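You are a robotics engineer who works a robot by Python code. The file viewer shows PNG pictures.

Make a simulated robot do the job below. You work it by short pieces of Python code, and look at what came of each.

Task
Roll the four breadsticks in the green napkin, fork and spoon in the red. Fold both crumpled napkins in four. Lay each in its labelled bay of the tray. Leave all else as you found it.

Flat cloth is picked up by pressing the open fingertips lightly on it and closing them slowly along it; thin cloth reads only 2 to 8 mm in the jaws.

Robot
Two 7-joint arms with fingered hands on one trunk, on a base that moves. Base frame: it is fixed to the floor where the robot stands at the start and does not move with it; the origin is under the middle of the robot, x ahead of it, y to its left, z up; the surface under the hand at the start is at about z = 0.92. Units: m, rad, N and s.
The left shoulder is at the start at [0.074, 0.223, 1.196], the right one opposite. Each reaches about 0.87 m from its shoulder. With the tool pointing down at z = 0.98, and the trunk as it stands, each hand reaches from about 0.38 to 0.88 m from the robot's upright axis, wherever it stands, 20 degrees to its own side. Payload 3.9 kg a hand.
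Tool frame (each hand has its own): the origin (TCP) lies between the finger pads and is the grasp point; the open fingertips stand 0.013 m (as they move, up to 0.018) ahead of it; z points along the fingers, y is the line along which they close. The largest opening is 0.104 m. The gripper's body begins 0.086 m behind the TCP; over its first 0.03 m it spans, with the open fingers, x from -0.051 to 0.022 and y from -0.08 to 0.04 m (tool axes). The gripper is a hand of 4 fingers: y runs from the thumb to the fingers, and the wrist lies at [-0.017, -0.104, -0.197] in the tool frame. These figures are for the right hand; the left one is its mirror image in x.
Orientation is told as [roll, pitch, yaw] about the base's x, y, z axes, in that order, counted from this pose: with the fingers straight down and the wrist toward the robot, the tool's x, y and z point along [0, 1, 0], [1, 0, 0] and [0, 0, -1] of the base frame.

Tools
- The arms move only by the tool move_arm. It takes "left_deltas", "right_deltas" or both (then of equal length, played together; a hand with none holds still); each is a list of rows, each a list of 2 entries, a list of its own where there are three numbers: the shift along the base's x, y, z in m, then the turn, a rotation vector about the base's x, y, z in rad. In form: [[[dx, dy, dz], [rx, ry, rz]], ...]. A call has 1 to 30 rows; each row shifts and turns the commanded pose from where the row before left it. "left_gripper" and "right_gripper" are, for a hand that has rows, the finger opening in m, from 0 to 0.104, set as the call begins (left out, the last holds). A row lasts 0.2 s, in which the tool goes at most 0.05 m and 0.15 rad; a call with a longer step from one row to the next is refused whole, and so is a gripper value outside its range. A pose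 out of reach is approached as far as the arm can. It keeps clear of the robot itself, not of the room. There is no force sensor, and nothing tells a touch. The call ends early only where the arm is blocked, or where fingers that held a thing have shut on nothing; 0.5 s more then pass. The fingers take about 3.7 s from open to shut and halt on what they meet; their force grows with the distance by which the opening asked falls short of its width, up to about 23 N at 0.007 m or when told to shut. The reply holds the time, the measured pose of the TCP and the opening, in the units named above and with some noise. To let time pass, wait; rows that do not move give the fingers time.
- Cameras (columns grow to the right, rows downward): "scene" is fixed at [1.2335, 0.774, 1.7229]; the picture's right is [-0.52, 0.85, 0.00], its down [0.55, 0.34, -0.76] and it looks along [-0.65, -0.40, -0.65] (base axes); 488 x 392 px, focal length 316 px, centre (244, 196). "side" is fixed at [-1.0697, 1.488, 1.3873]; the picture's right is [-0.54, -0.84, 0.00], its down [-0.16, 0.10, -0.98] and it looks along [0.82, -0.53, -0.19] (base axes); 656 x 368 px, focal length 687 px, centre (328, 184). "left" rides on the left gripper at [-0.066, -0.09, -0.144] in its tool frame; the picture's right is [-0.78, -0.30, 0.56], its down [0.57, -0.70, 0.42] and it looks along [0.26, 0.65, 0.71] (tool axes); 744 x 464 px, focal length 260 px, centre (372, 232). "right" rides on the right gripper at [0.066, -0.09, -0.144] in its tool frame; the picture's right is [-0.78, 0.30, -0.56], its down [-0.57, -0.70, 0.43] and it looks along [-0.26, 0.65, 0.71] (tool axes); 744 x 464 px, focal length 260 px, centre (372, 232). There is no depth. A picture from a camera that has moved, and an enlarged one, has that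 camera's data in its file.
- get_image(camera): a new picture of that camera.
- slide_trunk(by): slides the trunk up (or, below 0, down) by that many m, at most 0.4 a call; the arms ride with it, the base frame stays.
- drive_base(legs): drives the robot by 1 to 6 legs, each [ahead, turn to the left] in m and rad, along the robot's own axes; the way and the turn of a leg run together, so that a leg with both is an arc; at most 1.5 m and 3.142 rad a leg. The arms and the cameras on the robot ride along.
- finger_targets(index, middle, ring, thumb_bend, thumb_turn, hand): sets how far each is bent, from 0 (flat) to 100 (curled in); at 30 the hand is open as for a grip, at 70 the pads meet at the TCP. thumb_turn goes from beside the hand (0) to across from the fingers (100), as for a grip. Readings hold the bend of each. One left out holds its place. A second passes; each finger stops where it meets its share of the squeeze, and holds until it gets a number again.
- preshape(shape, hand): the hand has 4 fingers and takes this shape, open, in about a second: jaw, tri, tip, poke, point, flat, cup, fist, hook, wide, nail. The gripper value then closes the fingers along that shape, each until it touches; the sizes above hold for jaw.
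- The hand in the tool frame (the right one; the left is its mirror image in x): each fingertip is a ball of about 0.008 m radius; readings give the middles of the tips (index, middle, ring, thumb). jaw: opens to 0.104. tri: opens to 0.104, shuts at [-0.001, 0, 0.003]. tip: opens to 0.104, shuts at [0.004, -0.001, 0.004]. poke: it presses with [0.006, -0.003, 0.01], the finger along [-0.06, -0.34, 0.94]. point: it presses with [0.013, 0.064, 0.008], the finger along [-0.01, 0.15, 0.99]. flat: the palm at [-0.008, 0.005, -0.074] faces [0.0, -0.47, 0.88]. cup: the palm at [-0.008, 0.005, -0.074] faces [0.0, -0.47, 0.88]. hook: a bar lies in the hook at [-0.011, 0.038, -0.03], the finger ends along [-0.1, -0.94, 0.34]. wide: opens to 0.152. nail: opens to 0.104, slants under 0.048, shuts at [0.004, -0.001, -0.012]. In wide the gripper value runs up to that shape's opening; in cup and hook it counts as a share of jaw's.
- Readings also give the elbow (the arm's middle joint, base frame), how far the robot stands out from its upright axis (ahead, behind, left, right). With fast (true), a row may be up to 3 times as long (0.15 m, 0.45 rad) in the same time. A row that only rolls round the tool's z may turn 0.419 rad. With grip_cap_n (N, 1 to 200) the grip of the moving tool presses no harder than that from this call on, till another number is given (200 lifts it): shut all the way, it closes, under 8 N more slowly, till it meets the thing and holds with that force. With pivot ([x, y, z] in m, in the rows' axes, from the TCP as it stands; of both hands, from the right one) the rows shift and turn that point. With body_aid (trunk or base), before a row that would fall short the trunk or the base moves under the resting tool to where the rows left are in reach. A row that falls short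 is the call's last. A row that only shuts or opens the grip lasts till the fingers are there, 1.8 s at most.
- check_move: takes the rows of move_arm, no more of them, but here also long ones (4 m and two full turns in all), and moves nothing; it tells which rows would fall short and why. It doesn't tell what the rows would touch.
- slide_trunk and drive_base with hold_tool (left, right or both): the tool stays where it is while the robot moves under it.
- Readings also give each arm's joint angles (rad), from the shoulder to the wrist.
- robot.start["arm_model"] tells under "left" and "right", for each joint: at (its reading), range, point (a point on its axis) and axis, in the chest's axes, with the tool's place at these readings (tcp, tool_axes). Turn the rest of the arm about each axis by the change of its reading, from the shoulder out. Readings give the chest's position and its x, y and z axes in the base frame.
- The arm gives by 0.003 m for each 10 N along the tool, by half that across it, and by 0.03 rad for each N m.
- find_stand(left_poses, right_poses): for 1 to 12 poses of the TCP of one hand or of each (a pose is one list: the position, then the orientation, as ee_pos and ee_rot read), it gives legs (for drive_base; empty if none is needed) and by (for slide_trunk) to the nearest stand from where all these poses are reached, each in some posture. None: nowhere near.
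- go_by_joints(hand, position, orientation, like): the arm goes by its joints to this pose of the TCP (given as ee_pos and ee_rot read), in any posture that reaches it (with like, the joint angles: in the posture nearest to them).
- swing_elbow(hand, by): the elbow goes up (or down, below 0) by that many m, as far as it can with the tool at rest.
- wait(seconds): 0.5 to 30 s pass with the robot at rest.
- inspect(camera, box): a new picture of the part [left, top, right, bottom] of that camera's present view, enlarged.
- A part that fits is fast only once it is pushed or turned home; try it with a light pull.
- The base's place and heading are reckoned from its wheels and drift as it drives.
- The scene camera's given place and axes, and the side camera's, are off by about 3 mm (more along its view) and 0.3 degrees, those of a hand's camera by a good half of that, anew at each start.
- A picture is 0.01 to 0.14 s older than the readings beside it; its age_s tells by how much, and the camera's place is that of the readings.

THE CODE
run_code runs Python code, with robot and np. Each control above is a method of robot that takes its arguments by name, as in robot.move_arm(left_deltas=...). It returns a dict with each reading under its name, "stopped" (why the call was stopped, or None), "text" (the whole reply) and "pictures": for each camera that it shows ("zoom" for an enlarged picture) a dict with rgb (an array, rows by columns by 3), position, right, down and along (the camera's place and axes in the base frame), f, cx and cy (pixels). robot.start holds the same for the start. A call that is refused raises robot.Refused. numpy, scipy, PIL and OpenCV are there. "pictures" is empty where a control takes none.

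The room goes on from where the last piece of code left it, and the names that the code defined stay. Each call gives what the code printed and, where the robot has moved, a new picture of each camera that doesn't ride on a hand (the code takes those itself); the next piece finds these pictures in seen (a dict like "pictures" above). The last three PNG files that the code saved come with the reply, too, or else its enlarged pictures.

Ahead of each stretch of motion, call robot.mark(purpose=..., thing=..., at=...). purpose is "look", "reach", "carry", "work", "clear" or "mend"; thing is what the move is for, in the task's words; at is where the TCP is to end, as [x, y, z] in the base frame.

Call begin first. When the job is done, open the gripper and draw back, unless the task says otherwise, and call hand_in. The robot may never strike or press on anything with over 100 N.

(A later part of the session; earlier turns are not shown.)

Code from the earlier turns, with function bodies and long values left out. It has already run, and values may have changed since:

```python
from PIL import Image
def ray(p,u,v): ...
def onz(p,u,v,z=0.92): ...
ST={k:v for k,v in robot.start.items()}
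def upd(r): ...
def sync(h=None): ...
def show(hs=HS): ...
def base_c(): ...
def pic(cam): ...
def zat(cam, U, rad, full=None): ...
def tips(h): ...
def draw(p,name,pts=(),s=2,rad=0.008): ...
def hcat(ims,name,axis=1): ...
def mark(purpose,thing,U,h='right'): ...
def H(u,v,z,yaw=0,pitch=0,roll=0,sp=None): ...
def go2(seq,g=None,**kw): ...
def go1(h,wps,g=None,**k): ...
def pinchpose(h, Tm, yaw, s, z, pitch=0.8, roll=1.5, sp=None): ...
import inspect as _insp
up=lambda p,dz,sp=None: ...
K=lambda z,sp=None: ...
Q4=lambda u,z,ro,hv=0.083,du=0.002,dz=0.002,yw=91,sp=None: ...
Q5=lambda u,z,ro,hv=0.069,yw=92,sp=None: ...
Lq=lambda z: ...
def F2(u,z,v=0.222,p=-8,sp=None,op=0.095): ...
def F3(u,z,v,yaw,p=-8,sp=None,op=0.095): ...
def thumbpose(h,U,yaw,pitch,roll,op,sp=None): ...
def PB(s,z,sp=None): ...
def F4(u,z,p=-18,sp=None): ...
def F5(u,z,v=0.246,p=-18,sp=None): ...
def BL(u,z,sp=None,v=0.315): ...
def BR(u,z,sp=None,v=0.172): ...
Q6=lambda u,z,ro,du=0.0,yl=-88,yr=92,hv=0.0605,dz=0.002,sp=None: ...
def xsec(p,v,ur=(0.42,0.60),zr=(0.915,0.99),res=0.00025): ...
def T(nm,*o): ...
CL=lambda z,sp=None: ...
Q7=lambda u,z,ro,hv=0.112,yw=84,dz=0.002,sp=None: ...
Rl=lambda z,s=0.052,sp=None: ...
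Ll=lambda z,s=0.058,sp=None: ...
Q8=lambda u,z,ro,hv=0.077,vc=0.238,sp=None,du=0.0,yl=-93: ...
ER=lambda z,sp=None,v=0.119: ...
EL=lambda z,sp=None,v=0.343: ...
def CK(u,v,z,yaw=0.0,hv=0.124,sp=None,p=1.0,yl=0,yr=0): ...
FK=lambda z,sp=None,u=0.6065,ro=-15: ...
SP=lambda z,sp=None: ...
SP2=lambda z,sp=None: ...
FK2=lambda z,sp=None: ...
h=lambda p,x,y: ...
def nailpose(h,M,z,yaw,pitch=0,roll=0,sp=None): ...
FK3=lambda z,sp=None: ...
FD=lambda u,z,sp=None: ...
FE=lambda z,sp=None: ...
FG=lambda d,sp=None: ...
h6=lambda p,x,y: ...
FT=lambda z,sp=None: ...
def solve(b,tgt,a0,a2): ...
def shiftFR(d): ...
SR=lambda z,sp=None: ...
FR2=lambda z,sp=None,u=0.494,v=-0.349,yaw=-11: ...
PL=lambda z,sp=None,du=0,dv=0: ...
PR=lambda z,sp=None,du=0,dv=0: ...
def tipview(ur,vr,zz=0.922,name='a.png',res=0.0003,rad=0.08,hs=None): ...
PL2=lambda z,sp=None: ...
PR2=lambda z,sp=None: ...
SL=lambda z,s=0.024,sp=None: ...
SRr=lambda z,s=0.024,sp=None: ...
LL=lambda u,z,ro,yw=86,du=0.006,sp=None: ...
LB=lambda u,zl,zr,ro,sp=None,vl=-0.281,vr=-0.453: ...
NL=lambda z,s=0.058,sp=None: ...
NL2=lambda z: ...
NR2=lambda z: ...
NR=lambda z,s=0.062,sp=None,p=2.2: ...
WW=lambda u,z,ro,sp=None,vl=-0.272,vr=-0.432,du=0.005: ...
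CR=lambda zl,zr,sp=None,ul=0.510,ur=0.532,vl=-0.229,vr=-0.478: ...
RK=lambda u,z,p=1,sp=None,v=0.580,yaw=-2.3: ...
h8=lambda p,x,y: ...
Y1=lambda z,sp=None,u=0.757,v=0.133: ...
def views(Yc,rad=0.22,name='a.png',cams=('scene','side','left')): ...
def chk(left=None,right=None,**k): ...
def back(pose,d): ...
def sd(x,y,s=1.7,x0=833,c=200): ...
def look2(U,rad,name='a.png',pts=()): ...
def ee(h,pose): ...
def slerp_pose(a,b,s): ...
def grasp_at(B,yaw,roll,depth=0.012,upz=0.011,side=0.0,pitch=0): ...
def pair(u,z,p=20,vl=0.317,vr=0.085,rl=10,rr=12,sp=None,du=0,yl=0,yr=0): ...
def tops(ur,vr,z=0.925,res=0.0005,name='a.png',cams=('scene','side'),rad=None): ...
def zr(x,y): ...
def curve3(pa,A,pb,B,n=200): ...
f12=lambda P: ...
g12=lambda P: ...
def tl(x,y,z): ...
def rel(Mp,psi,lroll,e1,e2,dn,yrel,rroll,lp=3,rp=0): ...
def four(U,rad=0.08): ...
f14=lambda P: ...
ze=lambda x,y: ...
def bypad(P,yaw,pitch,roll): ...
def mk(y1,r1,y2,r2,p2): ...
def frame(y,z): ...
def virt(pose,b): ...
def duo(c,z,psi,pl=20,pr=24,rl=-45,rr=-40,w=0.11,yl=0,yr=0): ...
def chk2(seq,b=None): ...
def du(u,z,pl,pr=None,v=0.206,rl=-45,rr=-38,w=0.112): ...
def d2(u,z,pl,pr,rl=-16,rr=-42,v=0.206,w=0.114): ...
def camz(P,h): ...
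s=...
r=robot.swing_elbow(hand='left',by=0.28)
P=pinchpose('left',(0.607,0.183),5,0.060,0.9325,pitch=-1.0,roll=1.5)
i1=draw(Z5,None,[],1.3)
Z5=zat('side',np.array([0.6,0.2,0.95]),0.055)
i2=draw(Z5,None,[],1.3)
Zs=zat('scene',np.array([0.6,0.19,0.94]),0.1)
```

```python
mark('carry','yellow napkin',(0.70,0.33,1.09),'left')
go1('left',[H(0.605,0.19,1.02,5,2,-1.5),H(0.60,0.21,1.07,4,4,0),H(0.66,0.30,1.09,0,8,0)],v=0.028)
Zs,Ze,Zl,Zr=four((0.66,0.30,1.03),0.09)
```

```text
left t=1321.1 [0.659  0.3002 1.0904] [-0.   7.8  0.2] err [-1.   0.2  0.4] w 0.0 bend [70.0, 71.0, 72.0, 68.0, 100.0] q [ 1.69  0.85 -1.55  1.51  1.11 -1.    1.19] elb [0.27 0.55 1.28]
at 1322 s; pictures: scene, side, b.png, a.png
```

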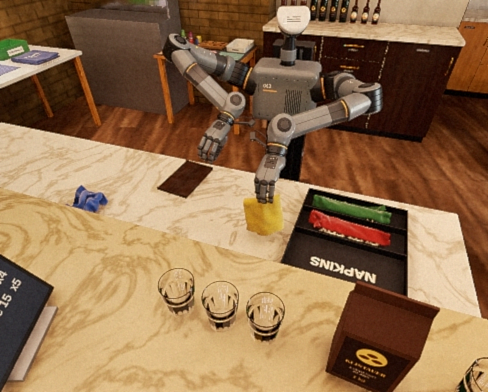

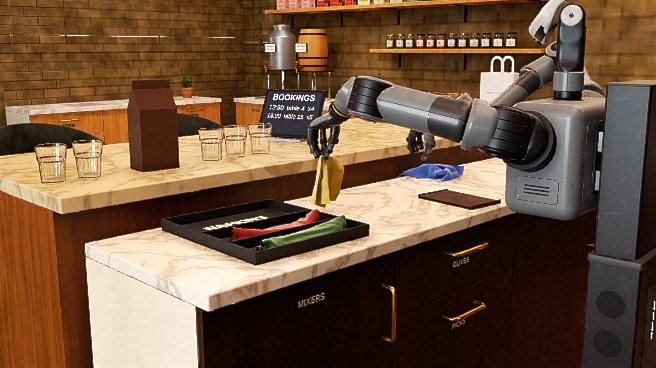

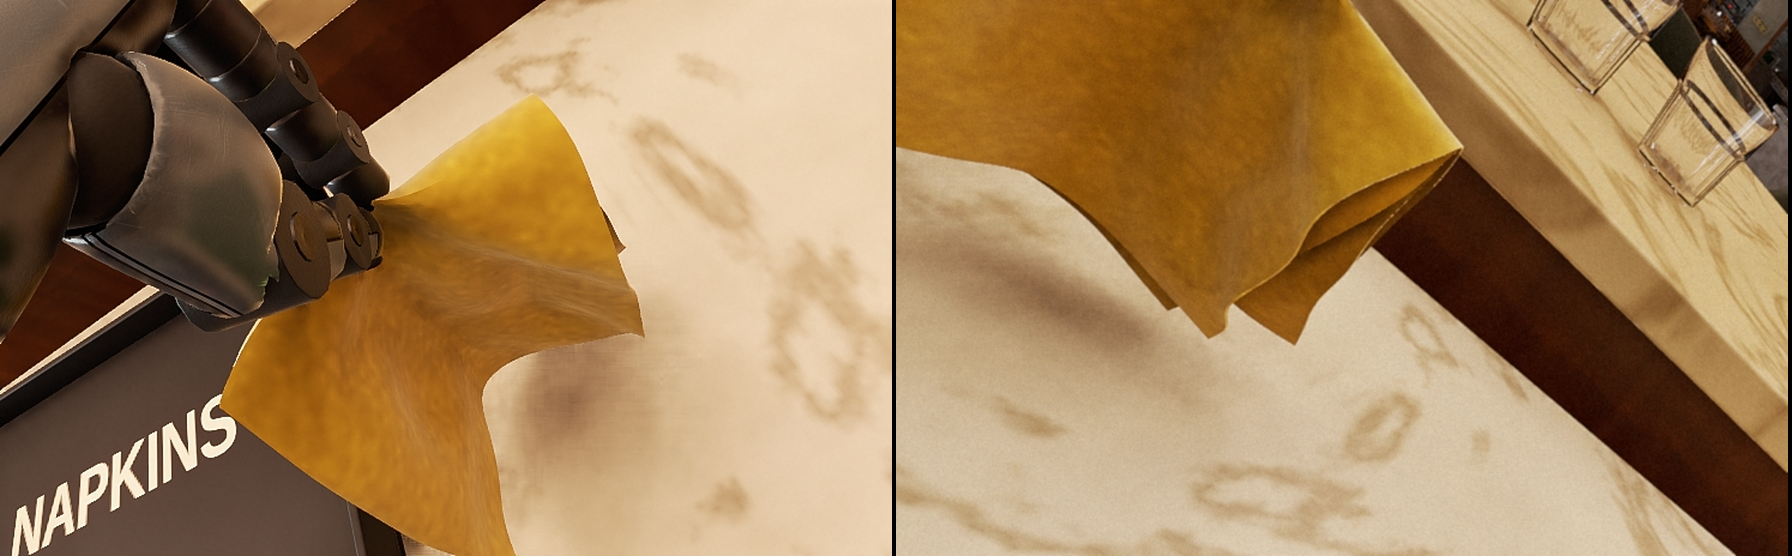

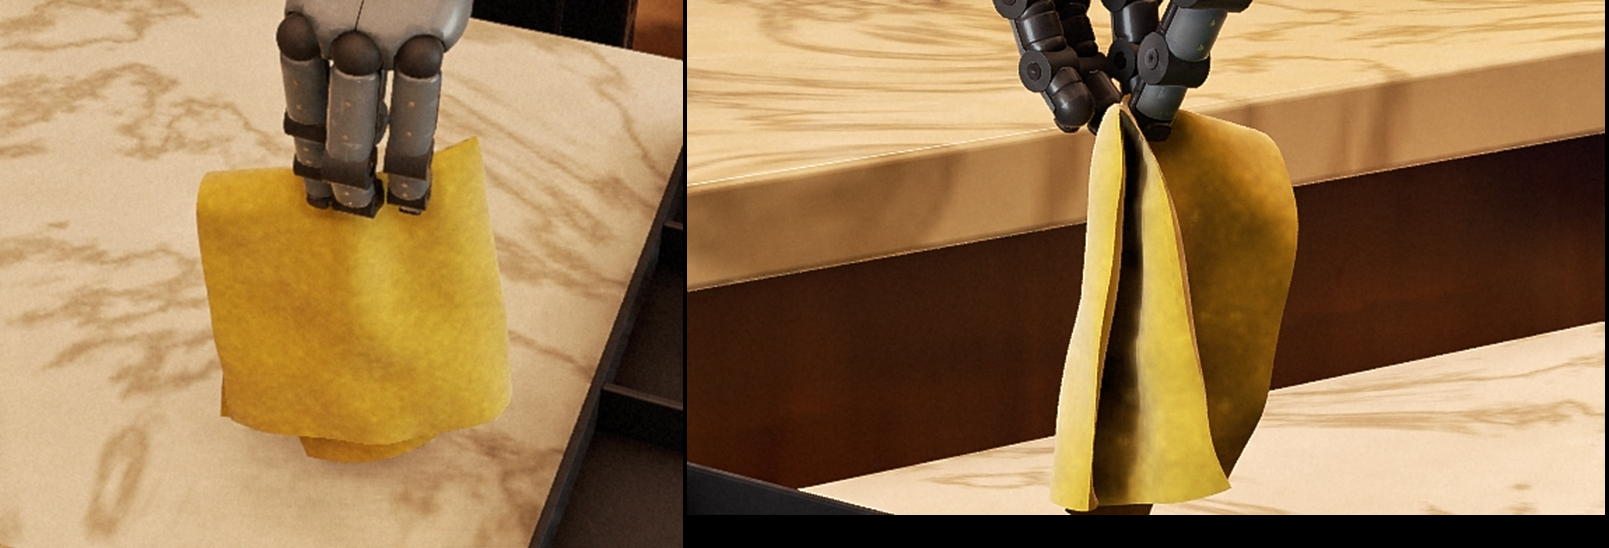

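```python
w=[H(0.70,0.38,1.115,0,14,0),H(0.73,0.55,1.11,0,22,0),H(0.74,0.672,1.085,-2,26,0)]
print(chk(left=w+[H(0.73,0.672,1.05,-2,26,0),H(0.69,0.672,1.0,-2,26,0),H(0.655,0.672,0.96,-2,22,0)],v=0.048,w=0.145))
mark('carry','yellow napkin',(0.655,0.672,0.96),'left')
go1('left',w,v=0.036)
Zs,Ze,Zl,Zr=four((0.75,0.672,1.0),0.1)
```

```text
every row is in reach
left fingertips at the last pose, as now bent (base frame): [[0.486, 0.794, 0.962], [0.484, 0.812, 0.963], [0.477, 0.829, 0.964], [0.473, 0.8, 0.96]]
left t=1325.3 [0.7392 0.6714 1.0851] [-1.8 25.7  0.1] err [-0.8 -0.6  0.1] w 0.0 bend [70.0, 71.0, 72.0, 68.0, 100.0] q [ 1.41  1.11 -1.42  0.93  1.7  -0.4   0.07] elb [0.22 0.63 1.24]
at 1326 s; pictures: scene, side, b.png, a.png
```

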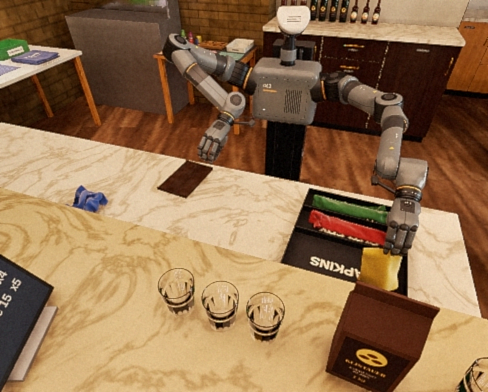

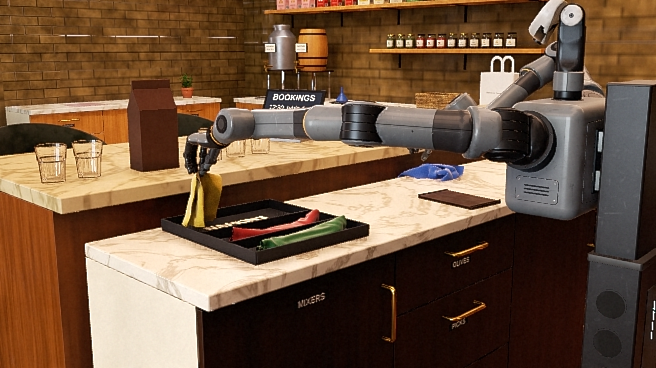

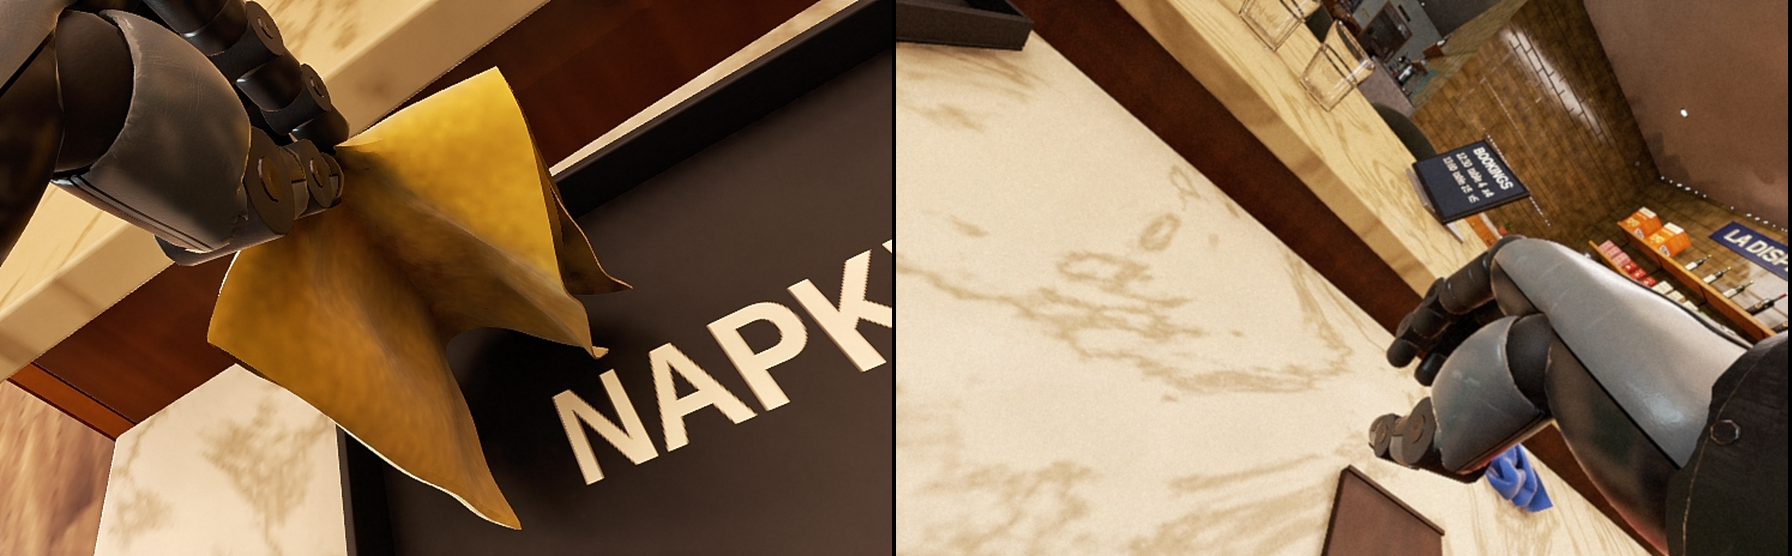

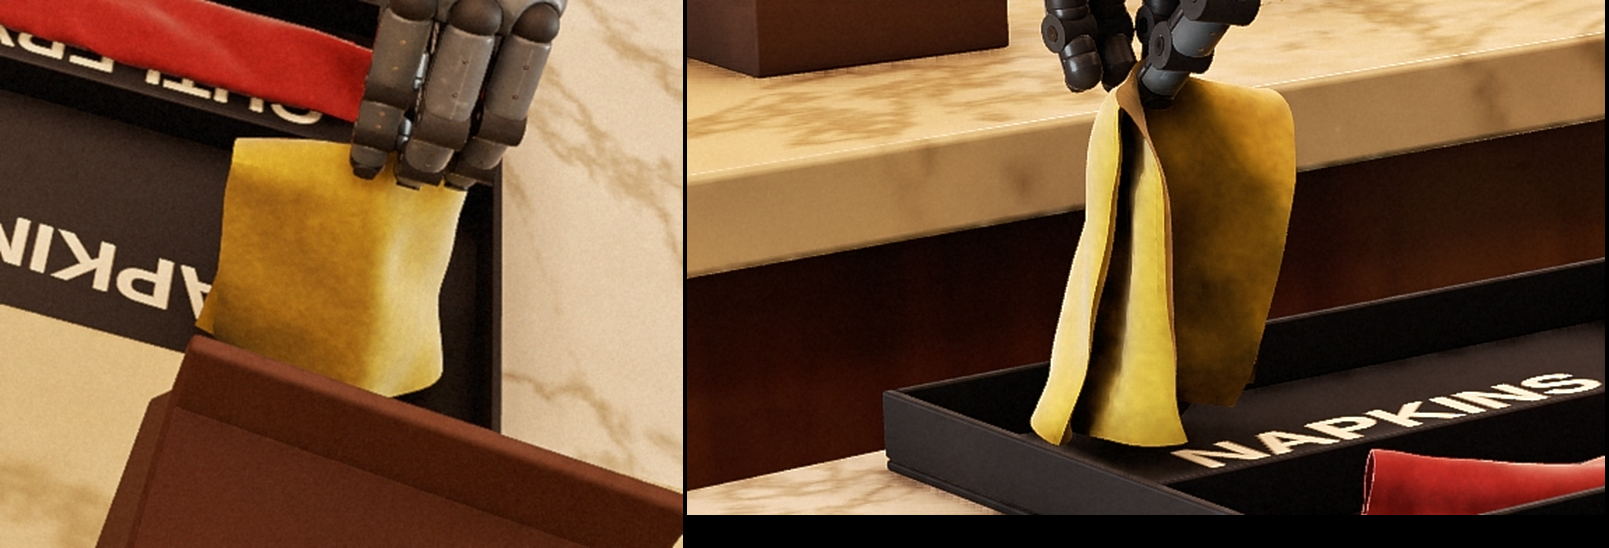

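```python
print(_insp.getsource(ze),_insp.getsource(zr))
T('near left',(Zl,520/1.2,528/1.2),(Ze,*ze(1186,442)))
T('near right',(Zl,603/1.2,352/1.2),(Ze,*ze(1238,404)))
T('spine',(Zl,447/1.2,340/1.2),(Ze,*ze(1092,438)))
T('far right',(Zl,632/1.2,289/1.2),(Zs,197/1.4,325/1.4))
T('far left',(Zs,441/1.4,372/1.4),(Ze,*ze(1060,445)))
T('top right',(Zl,497/1.2,68/1.2),(Zs,234/1.4,139/1.4))
# tray inner floor corner lines
for x,y in [(345,430),(365,550)]: print(onz(Zl,x/1.2,y/1.2,0.9495).round(4))
for x,y in [(560,178),(860,22)]: print(onz(Zl,x/1.2,y/1.2,0.9495).round(4))
for x,y in [(580,215),(885,55)]: print(onz(Zl,x/1.2,y/1.2,0.925).round(4))
```

```text
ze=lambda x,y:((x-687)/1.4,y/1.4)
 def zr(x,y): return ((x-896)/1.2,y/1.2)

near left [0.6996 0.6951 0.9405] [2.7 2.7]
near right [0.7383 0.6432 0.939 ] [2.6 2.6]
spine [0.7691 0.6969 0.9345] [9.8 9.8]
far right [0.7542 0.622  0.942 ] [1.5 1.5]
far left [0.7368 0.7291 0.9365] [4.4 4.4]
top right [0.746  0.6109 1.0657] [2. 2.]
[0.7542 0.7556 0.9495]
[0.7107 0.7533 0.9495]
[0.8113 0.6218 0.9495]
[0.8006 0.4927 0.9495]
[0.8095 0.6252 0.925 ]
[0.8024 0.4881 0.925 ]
at 1326 s; pictures: none, as the robot has not moved
```

```python
for p in (8,12,16,20):
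    w=[H(0.757,0.674,1.082,-4,p,0),H(0.748,0.67,1.07,-4,p,0),H(0.722,0.657,1.053,-3,p,0)]
    t=chk(left=w); print(p,t[:200])
    if t.startswith('every'): break
go1('left',w[:1],v=0.02)
Z5=zat('side',np.array([0.74,0.67,1.0]),0.09); i1=draw(Z5,None,[],1.3); Zl=zat('left',np.array([0.74,0.67,1.0]),0.1)
hcat([i1,draw(Zl,None,[],1.1)],'a.png')
```

```text
8 left hand would fall short: row 2, 3 (row 2: the arm is stretched; short by 0.005 m and 0.105 rad; another posture of the arm reaches the last pose; with body_aid the robot looks for a place from whic
12 left hand would fall short: row 2 (row 2: the arm is stretched; short by 0.007 m and 0.105 rad; another posture of the arm reaches the last pose; with body_aid the robot looks for a place from which t
16 left hand would fall short: row 1 (row 1: the arm is stretched; short by 0.003 m and 0.035 rad; another posture of the arm reaches the last pose; with body_aid the robot looks for a place from which t
20 left hand would fall short: row 1 (row 1: the arm is stretched; short by 0.003 m and 0.017 rad; another posture of the arm reaches the last pose; with body_aid the robot looks for a place from which t
NOT MOVED: left hand would fall short: row 2 (row 2: the arm is stretched; short by 0.004 m and 0.035 rad; no clear posture reaches the last pose from here; it does with the base 0.1 m ahead and 0.0 to the left; it does with the tool turned by [0.401, -0.314, 0.122] rad about the base axes; with body_aid the robot looks for a place from which the rows are in reach)
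left fingertips at the last pose, as now bent (base frame): [[0.585, 0.818, 1.084], [0.583, 0.836, 1.085], [0.577, 0.854, 1.086], [0.572, 0.825, 1.082]]
Traceback (most recent call last):
  File "code475", line 5, in <module>
    go1('left',w[:1],v=0.02)
    ~~~^^^^^^^^^^^^^^^^^^^^^
  File "code44", line 6, in go1
    try: return go(**a,**k)
                ~~^^^^^^^^^
  File "code13", line 48, in go
    return play(plan(left,right,v,w,n),lg,rg,**kw)
  File "code13", line 34, in play
    print('NOT MOVED:',c['text']); raise RuntimeError('reach')
                                   ^^^^^^^^^^^^^^^^^^^^^^^^^^^
RuntimeError: reach
at 1327 s; pictures: scene, side
```

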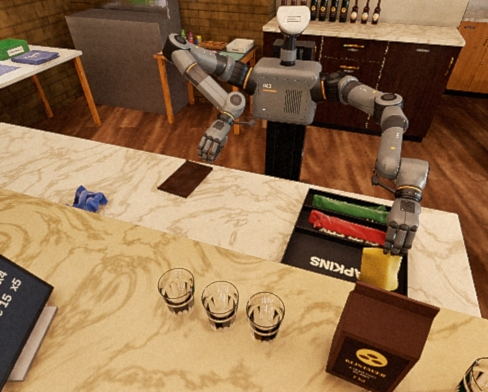

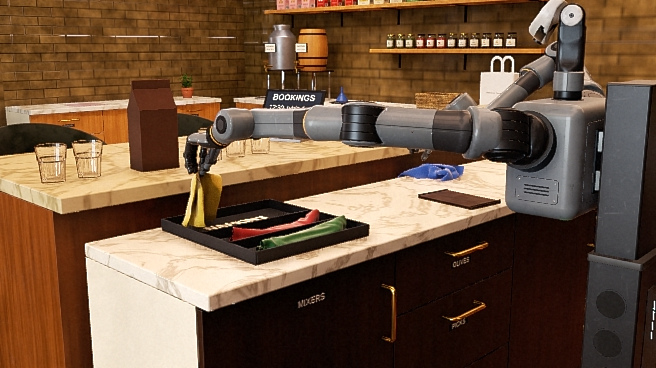

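```python
print({k:ST[k] for k in ST if 'stand' in k or 'out' in k or 'base' in k})
r=robot.drive_base(legs=[[0.045,0]],hold_tool='left'); upd(r); sync(); print(r['stopped']); show(); print(base_c())
for p in (4,8,12,16,20):
    w=[H(0.752,0.672,1.085,-3,p,0),H(0.748,0.67,1.07,-3,p,0),H(0.722,0.657,1.053,-3,p,0)]
    t=chk(left=w); print(p,t[:100])
    if t.startswith('every'): break
if t.startswith('every'):
    go1('left',w[:1],v=0.02)
    Ze=zat('side',np.array([0.74,0.67,1.0]),0.09); i1=draw(Ze,None,[],1.3); Zl=zat('left',np.array([0.74,0.67,1.0]),0.1)
    hcat([i1,draw(Zl,None,[],1.1)],'a.png')
```

```text
{'stands out': [0.87, 0.24, 0.5, 0.5], "right joints allow a turn about the tool's z of": [1.047, -1.222], "left joints allow a turn about the tool's z of": [0.0, 0.0]}
None
left t=1328.7 [0.7421 0.6714 1.0843] [-2.2 25.6  0.2] err [0. 0. 0.] w 0.0 bend [70.0, 71.0, 72.0, 68.0, 100.0] q [ 1.42  1.34 -1.54  1.28  1.45 -0.31  0.41] elb [0.22 0.67 1.26]
right t=1328.7 [0.5491 0.0596 1.08  ] [ -4.7  21.9 -10.2] err [0. 0. 0.] w 0.026 bend [60.0, 60.0, 60.0, 60.0, 100.0] q [ 2.06  1.34 -2.14  2.42  0.61 -1.29  1.87] elb [ 0.24 -0.2   1.36]
[-0.021   0.2132  0.0441]
4 every row is in reach
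left fingertips at the last pose, as now bent (base frame): [[0.553, 0.795, 1.
left t=1330.3 [0.7494 0.6718 1.0851] [-3.   4.1 -0.1] err [-2.6 -0.2  0.1] w 0.0 bend [70.0, 71.0, 72.0, 68.0, 100.0] q [ 1.51  0.81 -1.15  0.39  1.66 -1.01 -0.25] elb [0.32 0.56 1.25]
at 1331 s; pictures: scene, side, a.png
```

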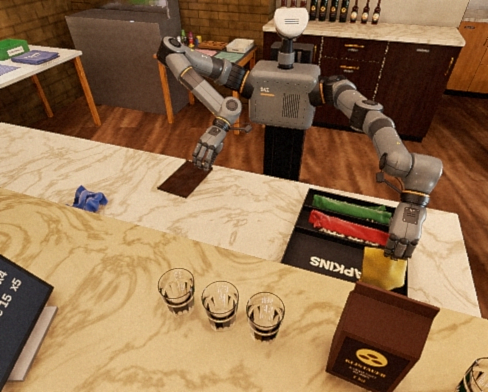

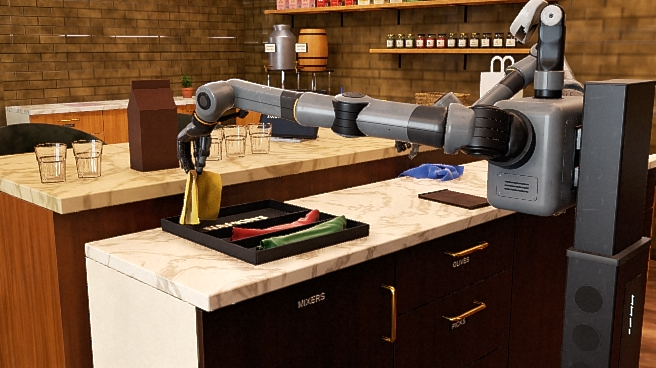

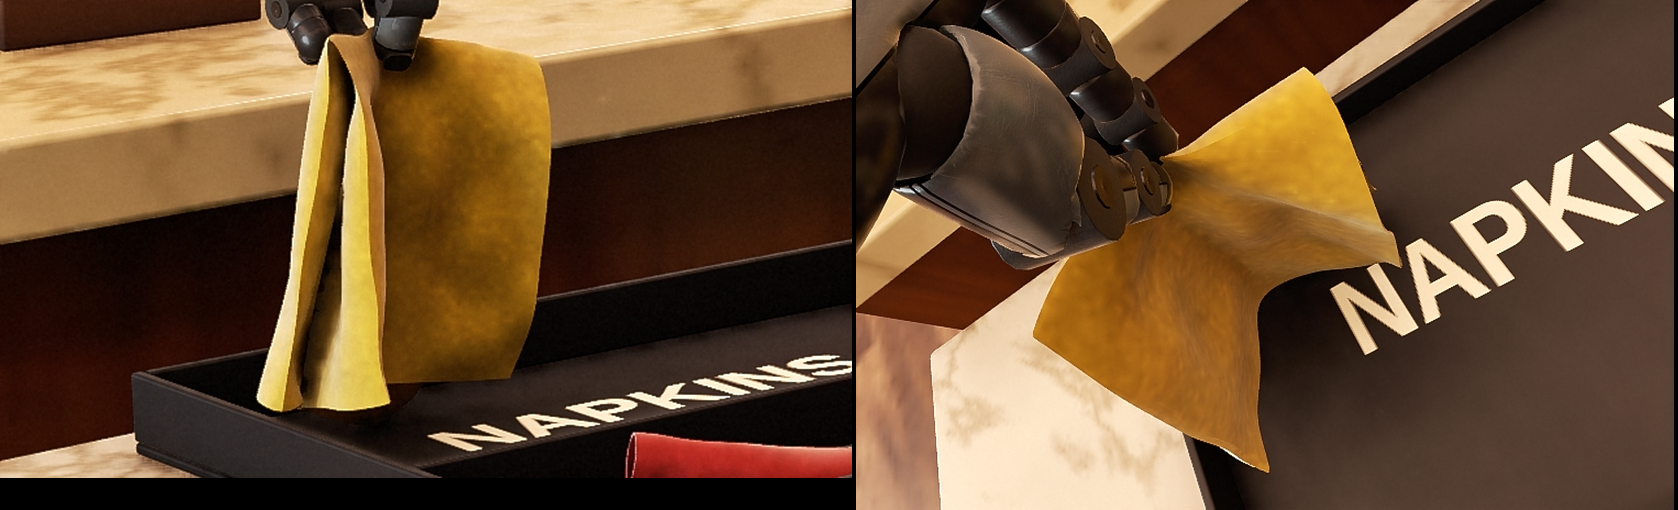

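```python
w=[H(0.746,0.668,1.07,-3,4,0),H(0.722,0.658,1.053,-3,4,0),H(0.70,0.655,1.032,-3,8,0)]
go1('left',w,v=0.022)
Ze=zat('side',np.array([0.73,0.66,0.98]),0.075); i1=draw(Ze,None,[],1.3); Zl=zat('left',np.array([0.73,0.66,0.97]),0.1)
Zs=zat('scene',np.array([0.71,0.66,0.96]),0.1)
hcat([i1,draw(Zl,None,[],1.1)],'a.png'); draw(Zs,'b.png',[],1.5);
```

```text
left t=1332.9 [0.6984 0.6545 1.0324] [-3.   8.1  0.1] err [-1.6 -0.5  0.4] w 0.0 bend [70.0, 71.0, 72.0, 68.0, 100.0] q [ 1.23  1.28 -1.21  1.3   1.47 -0.74  0.26] elb [0.22 0.67 1.23]
at 1333 s; pictures: scene, side, a.png, b.png
```

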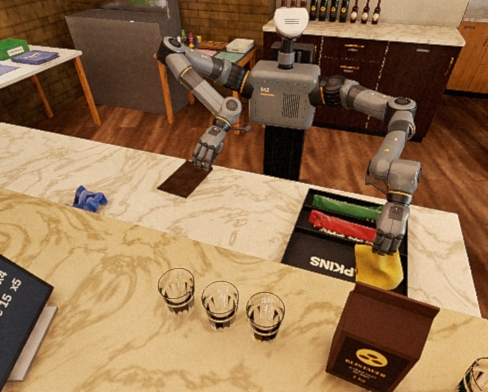

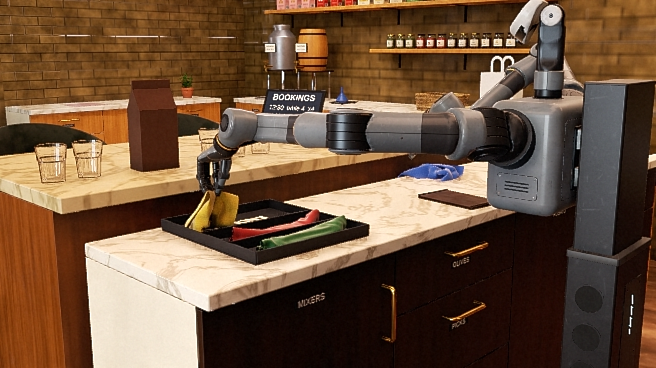

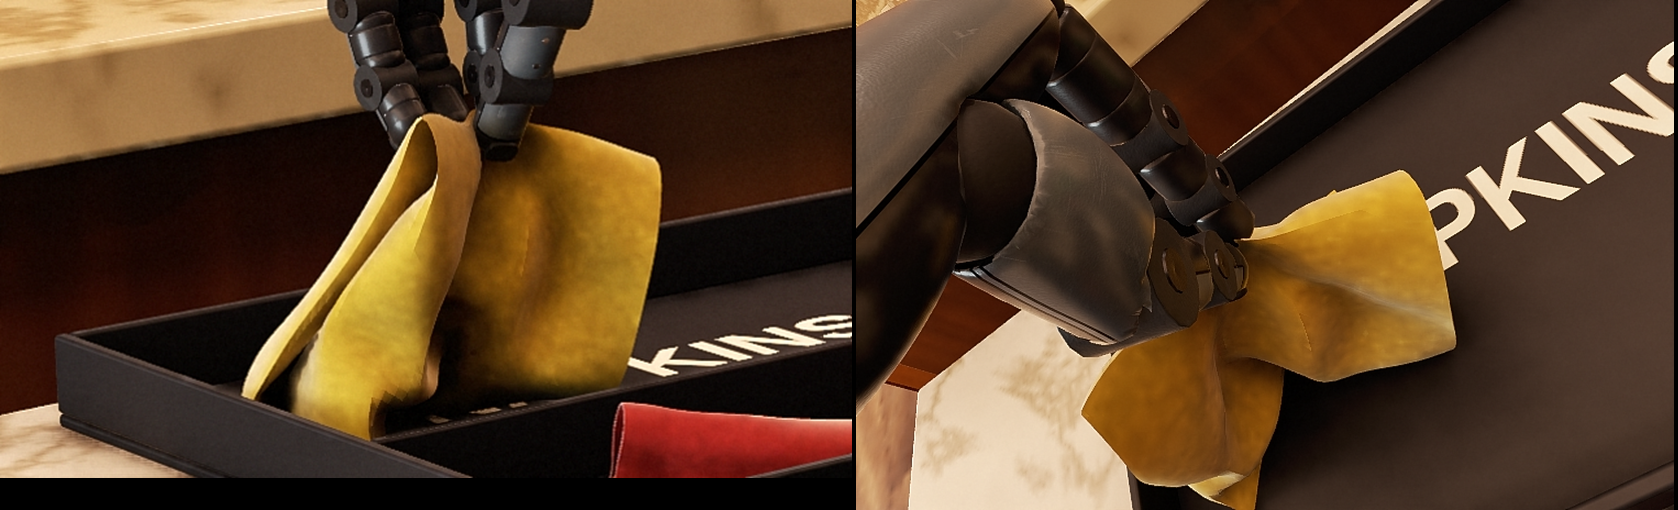

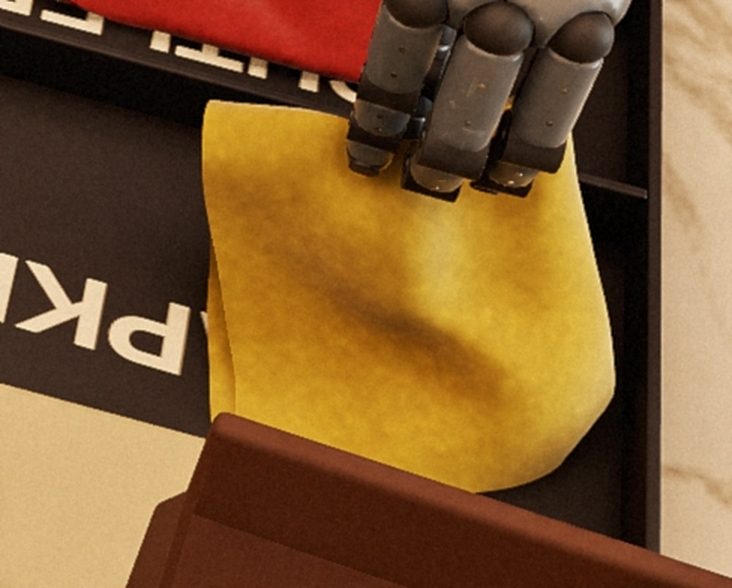

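```python
Ze=zat('side',np.array([0.73,0.70,0.95]),0.04); Zl=zat('left',np.array([0.72,0.70,0.935]),0.06)
hcat([draw(Ze,None,[],1.3),draw(Zl,None,[],1.15)],'a.png')
```

```text
at 1333 s; pictures: a.png
```

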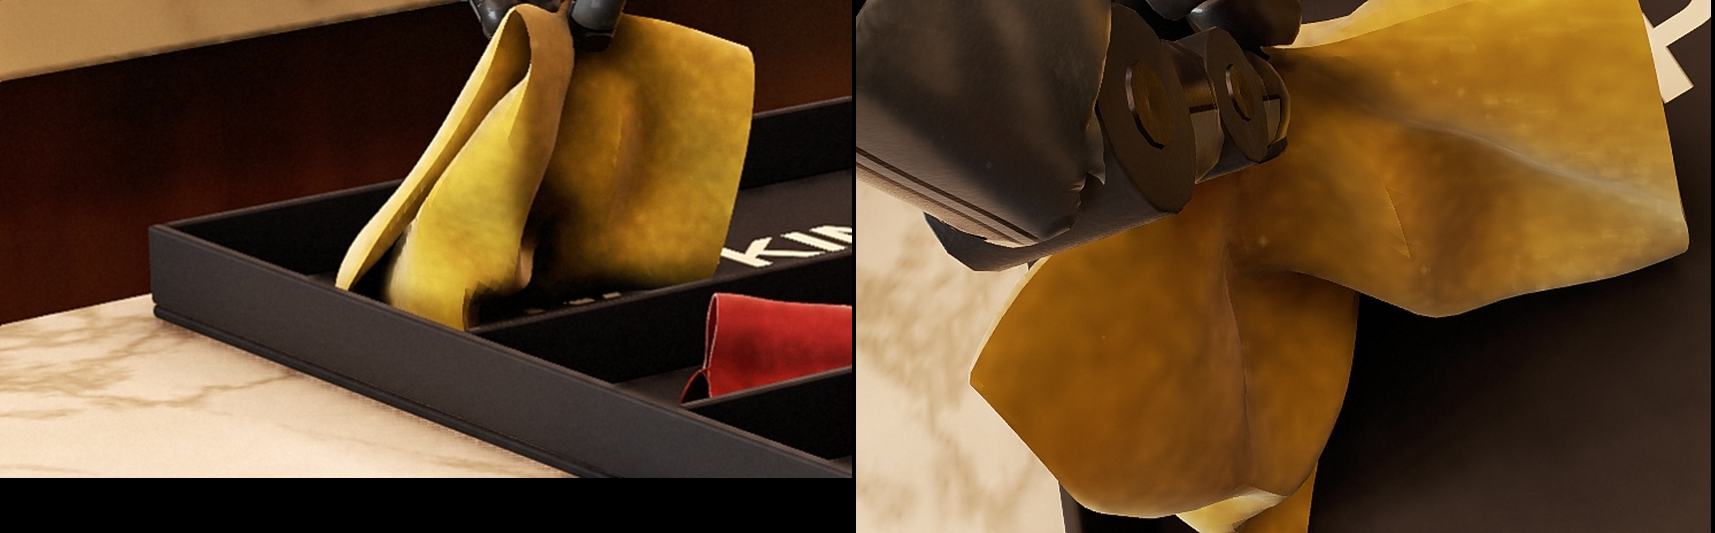

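```python
mark('mend','yellow napkin',(0.66,0.665,1.09),'left')
w=[H(0.705,0.66,1.07,-3,4,0),H(0.69,0.663,1.092,-3,0,0),H(0.662,0.665,1.092,-3,-5,0)]
for p in (0,5,10,15):
    w2=[H(0.662,0.665,1.07,-3,-5,0),H(0.71,0.665,1.055,-3,-5,0),H(0.75,0.665,1.02,-3,p/2,0),H(0.775,0.665,0.975,-3,p,0),H(0.778,0.665,0.958,-3,p,0)]
    print(p,chk(left=w+w2)[:150])
go1('left',w,v=0.028)
Zs,Ze,Zl,Zr=four((0.66,0.665,1.0),0.09)
Zl0=pic('left'); draw(Zl0,'c.png',[],1.5);
```

```text
0 left hand would fall short: row 7, 8, 9 (row 7: the arm is stretched; short by 0.019 m and 0.035 rad; no clear posture reaches the last pose from here
5 left hand would fall short: row 8, 9 (row 8: the arm is stretched; short by 0.027 m and 0.035 rad; no clear posture reaches the last pose from here; i
10 left hand would fall short: row 9 (row 9: the arm is stretched; short by 0.017 m and 0.0 rad; the last pose is in reach with the trunk moved by -0.1 m
15 every row is in reach
left fingertips at the last pose, as now bent (base frame): [[0.607, 0.815, 0.961], [0.605, 0.833, 0.961], [0.598, 0.85, 0.963],
left t=1334.5 [0.6605 0.6649 1.0933] [-3.  -4.9  0.1] err [-1.5 -0.1  1.3] w 0.0 bend [70.0, 71.0, 72.0, 68.0, 100.0] q [ 1.38  1.27 -1.17  1.18  1.6  -1.14  0.13] elb [0.23 0.66 1.25]
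at 1336 s; pictures: scene, side, b.png, a.png, c.png
```

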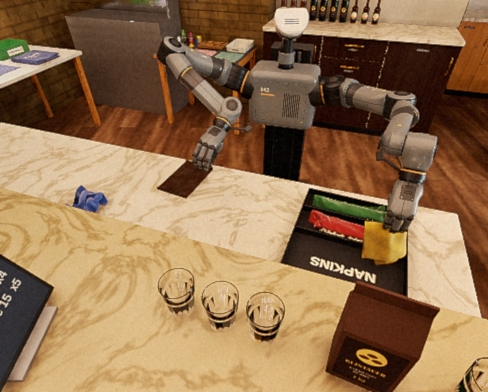

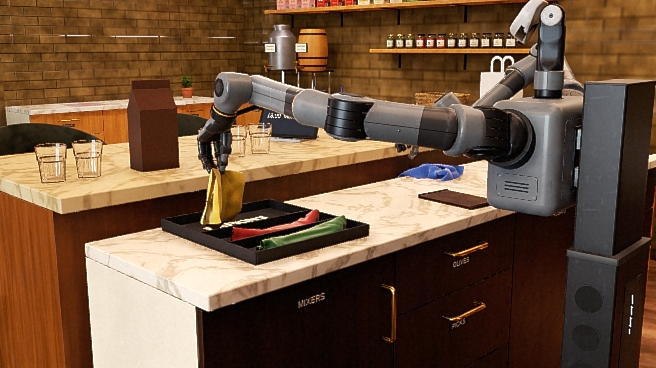

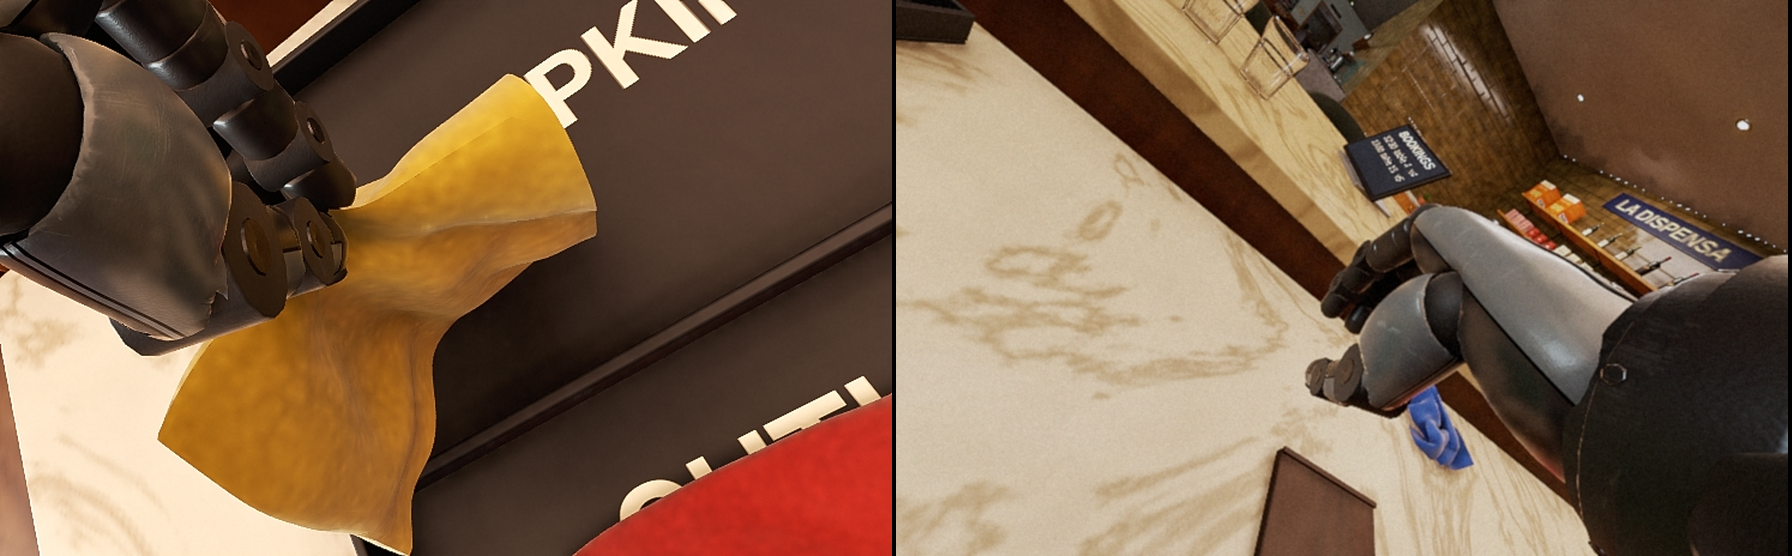

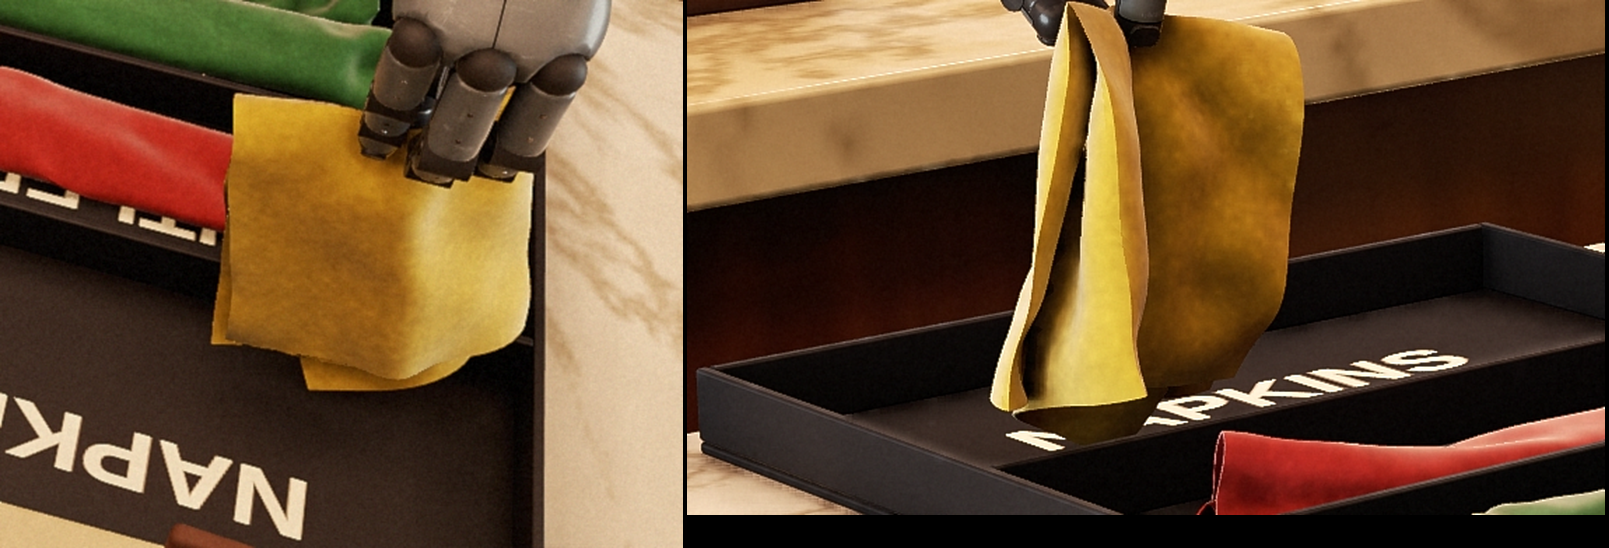

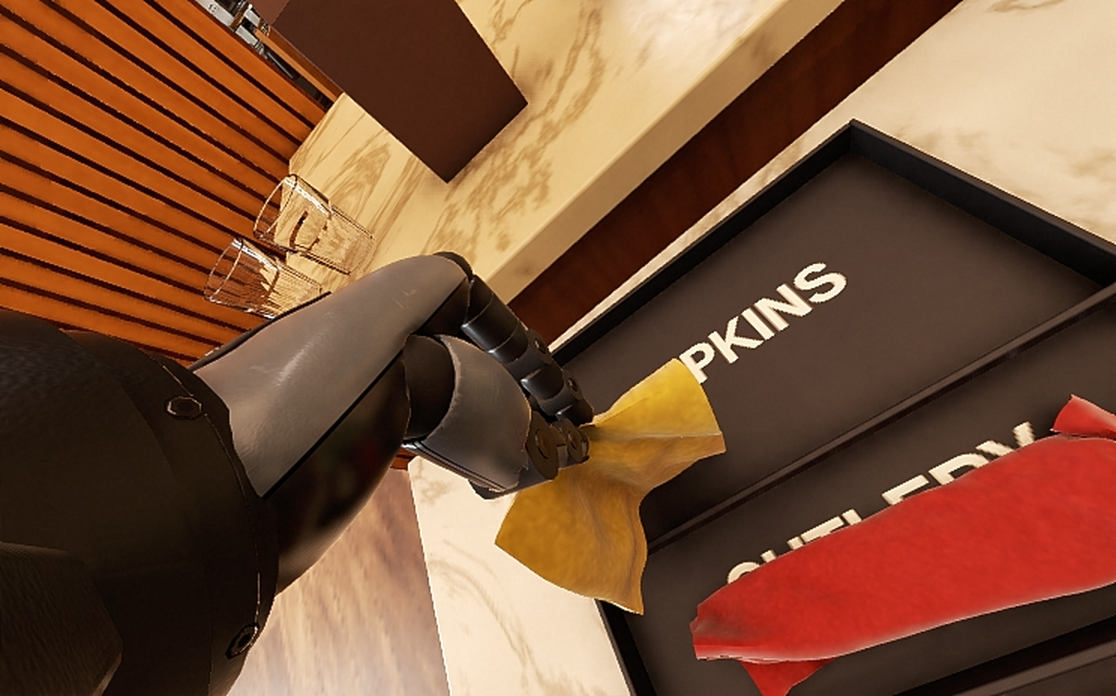

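```python
Ze=zat('side',np.array([0.665,0.67,0.965]),0.04); Zs=zat('scene',np.array([0.665,0.665,0.965]),0.07)
hcat([draw(Zs,None,[],1.5),draw(Ze,None,[],1.5)],'a.png')
im=np.asarray(Ze['rgb']).astype(float); Image.fromarray((255*(im/255)**0.55).astype(np.uint8)).resize((1312,736)).save('b.png')
```

```text
at 1337 s; pictures: a.png, b.png
```

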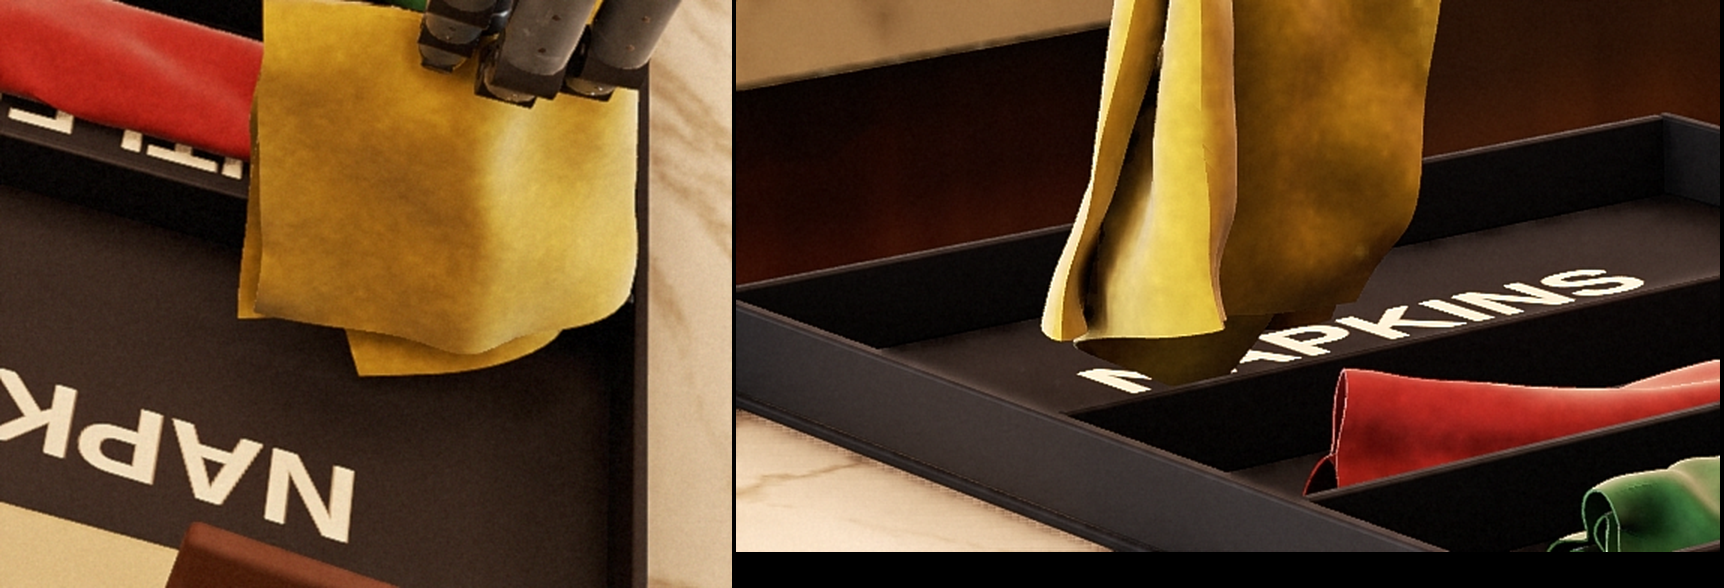

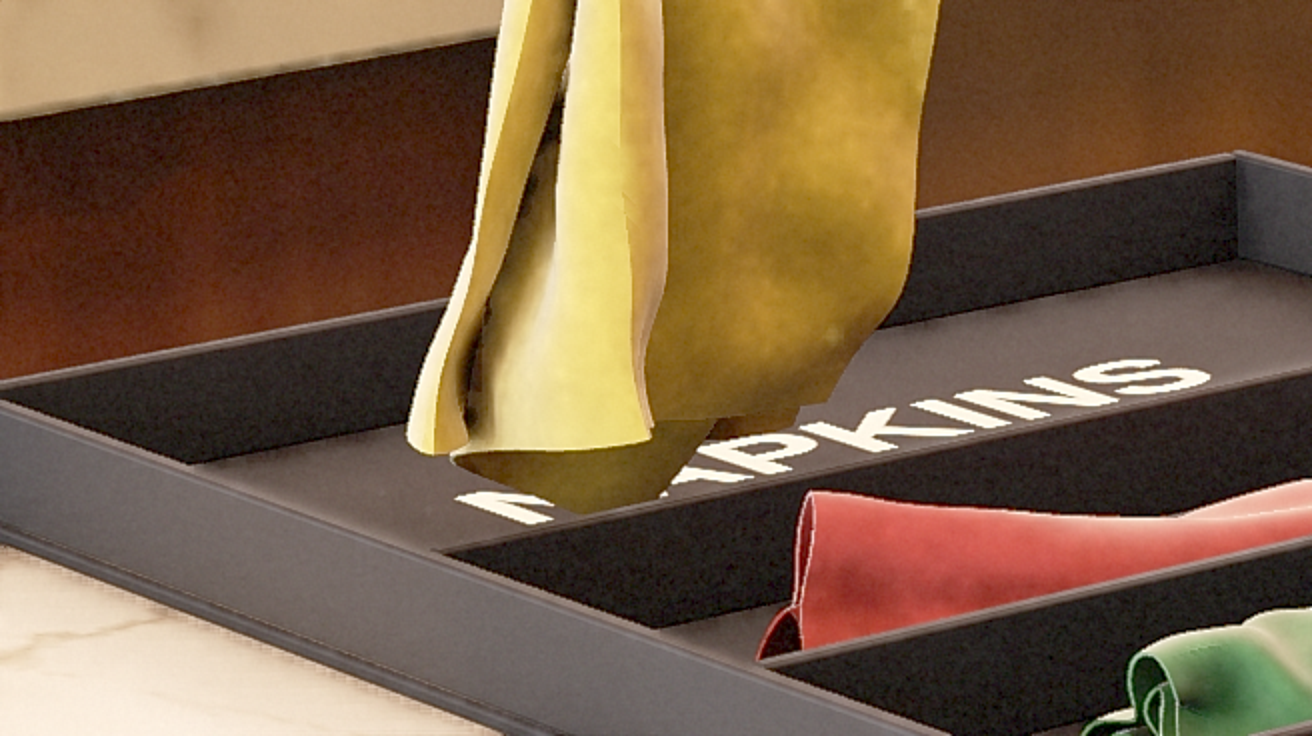

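```python
show()
def onu(p,x,y,u):
    d=ray(p,x,y); o=np.array(p['position']); return o+d*(u-o[0])/d[0]
for nm,x,y in [('L3 corner',358,375),('L3 low',440,372),('far right',238,318),('L1 right',256,300),('far mid',470,353),('far left',632,297)]:
    print(nm,[onu(Zs,x/1.5,y/1.5,u).round(3) for u in (0.655,0.675)])
T('far left',(Zs,632/1.5,297/1.5),(Ze,437/2,453/2))
T('L2 right',(Zs,238/1.5,318/1.5),(Ze,797/2,422/2))
T('L3 corner',(Zs,358/1.5,375/1.5),(Ze,650/2,510/2))
# bar front edge
for x,y in [(500,270),(860,0)]: print('bar',onz(Zl0,x/1.5,y/1.5,1.036).round(3))
for x,y in [(852,122),(565,350),(650,548),(1110,293)]: print('tray top',onz(Zl0,x/1.5,y/1.5,0.9495).round(3))
```

```text
left t=1334.5 [0.6605 0.6649 1.0933] [-3.  -4.9  0.1] err [-1.5 -0.1  1.3] w 0.0 bend [70.0, 71.0, 72.0, 68.0, 100.0] q [ 1.38  1.27 -1.17  1.18  1.6  -1.14  0.13] elb [0.23 0.66 1.25]
right t=1334.5 [0.5472 0.0598 1.0806] [ -4.7  22.  -10.2] err [-1.9  0.1  0.6] w 0.026 bend [60.0, 60.0, 60.0, 60.0, 100.0] q [ 2.06  1.34 -2.14  2.42  0.61 -1.29  1.87] elb [ 0.24 -0.2   1.36]
L3 corner [array([0.655, 0.675, 0.912]), array([0.675, 0.67 , 0.934])]
L3 low [array([0.655, 0.7  , 0.924]), array([0.675, 0.694, 0.946])]
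far right [array([0.655, 0.631, 0.926]), array([0.675, 0.627, 0.948])]
L1 right [array([0.655, 0.635, 0.937]), array([0.675, 0.631, 0.959])]
far mid [array([0.655, 0.706, 0.937]), array([0.675, 0.7  , 0.959])]
far left [array([0.655, 0.744, 0.983]), array([0.675, 0.737, 1.003])]
far left [0.6373 0.7485 0.9656] [1.7 1.7]
L2 right [0.6722 0.6281 0.9447] [0.2 0.2]
L3 corner [0.6721 0.6698 0.9322] [1.2 1.2]
bar [0.849 0.678 1.036]
bar [0.805 0.386 1.036]
tray top [0.8   0.392 0.95 ]
tray top [0.803 0.687 0.95 ]
tray top [0.621 0.704 0.95 ]
tray top [0.612 0.419 0.95 ]
at 1337 s; pictures: none, as the robot has not moved
```

```python
mark('carry','yellow napkin',(0.778,0.66,0.96),'left')
w=[H(0.636,0.66,1.093,-3,-8,0),H(0.645,0.66,1.082,-3,-8,0),H(0.677,0.66,1.066,-3,-8,0),H(0.717,0.66,1.043,-3,-3,0),H(0.748,0.66,1.015,-3,5,0)]
t=chk(left=w+[H(0.772,0.66,0.98,-3,13,0),H(0.779,0.66,0.958,-3,16,0)]); print(t[:200])
go1('left',w,v=0.024)
Ze=zat('side',np.array([0.71,0.66,0.97]),0.06); Zl=zat('left',np.array([0.70,0.66,0.95]),0.11)
Zs=zat('scene',np.array([0.70,0.66,0.96]),0.1)
hcat([draw(Ze,None,[],1.3),draw(Zl,None,[],1.1)],'a.png'); draw(Zs,'b.png',[],1.5);
```

```text
every row is in reach
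left fingertips at the last pose, as now bent (base frame): [[0.609, 0.81, 0.961], [0.607, 0.828, 0.961], [0.6, 0.845, 0.963], [0.595, 0.817, 0.959]]
left t=1338.9 [0.7474 0.659  1.0157] [-3.3  5.   0.1] err [-0.6 -1.   0.7] w 0.0 bend [70.0, 71.0, 72.0, 68.0, 100.0] q [ 1.31  0.96 -1.16  0.78  1.57 -0.84 -0.04] elb [0.29 0.61 1.21]
at 1339 s; pictures: scene, side, a.png, b.png
```

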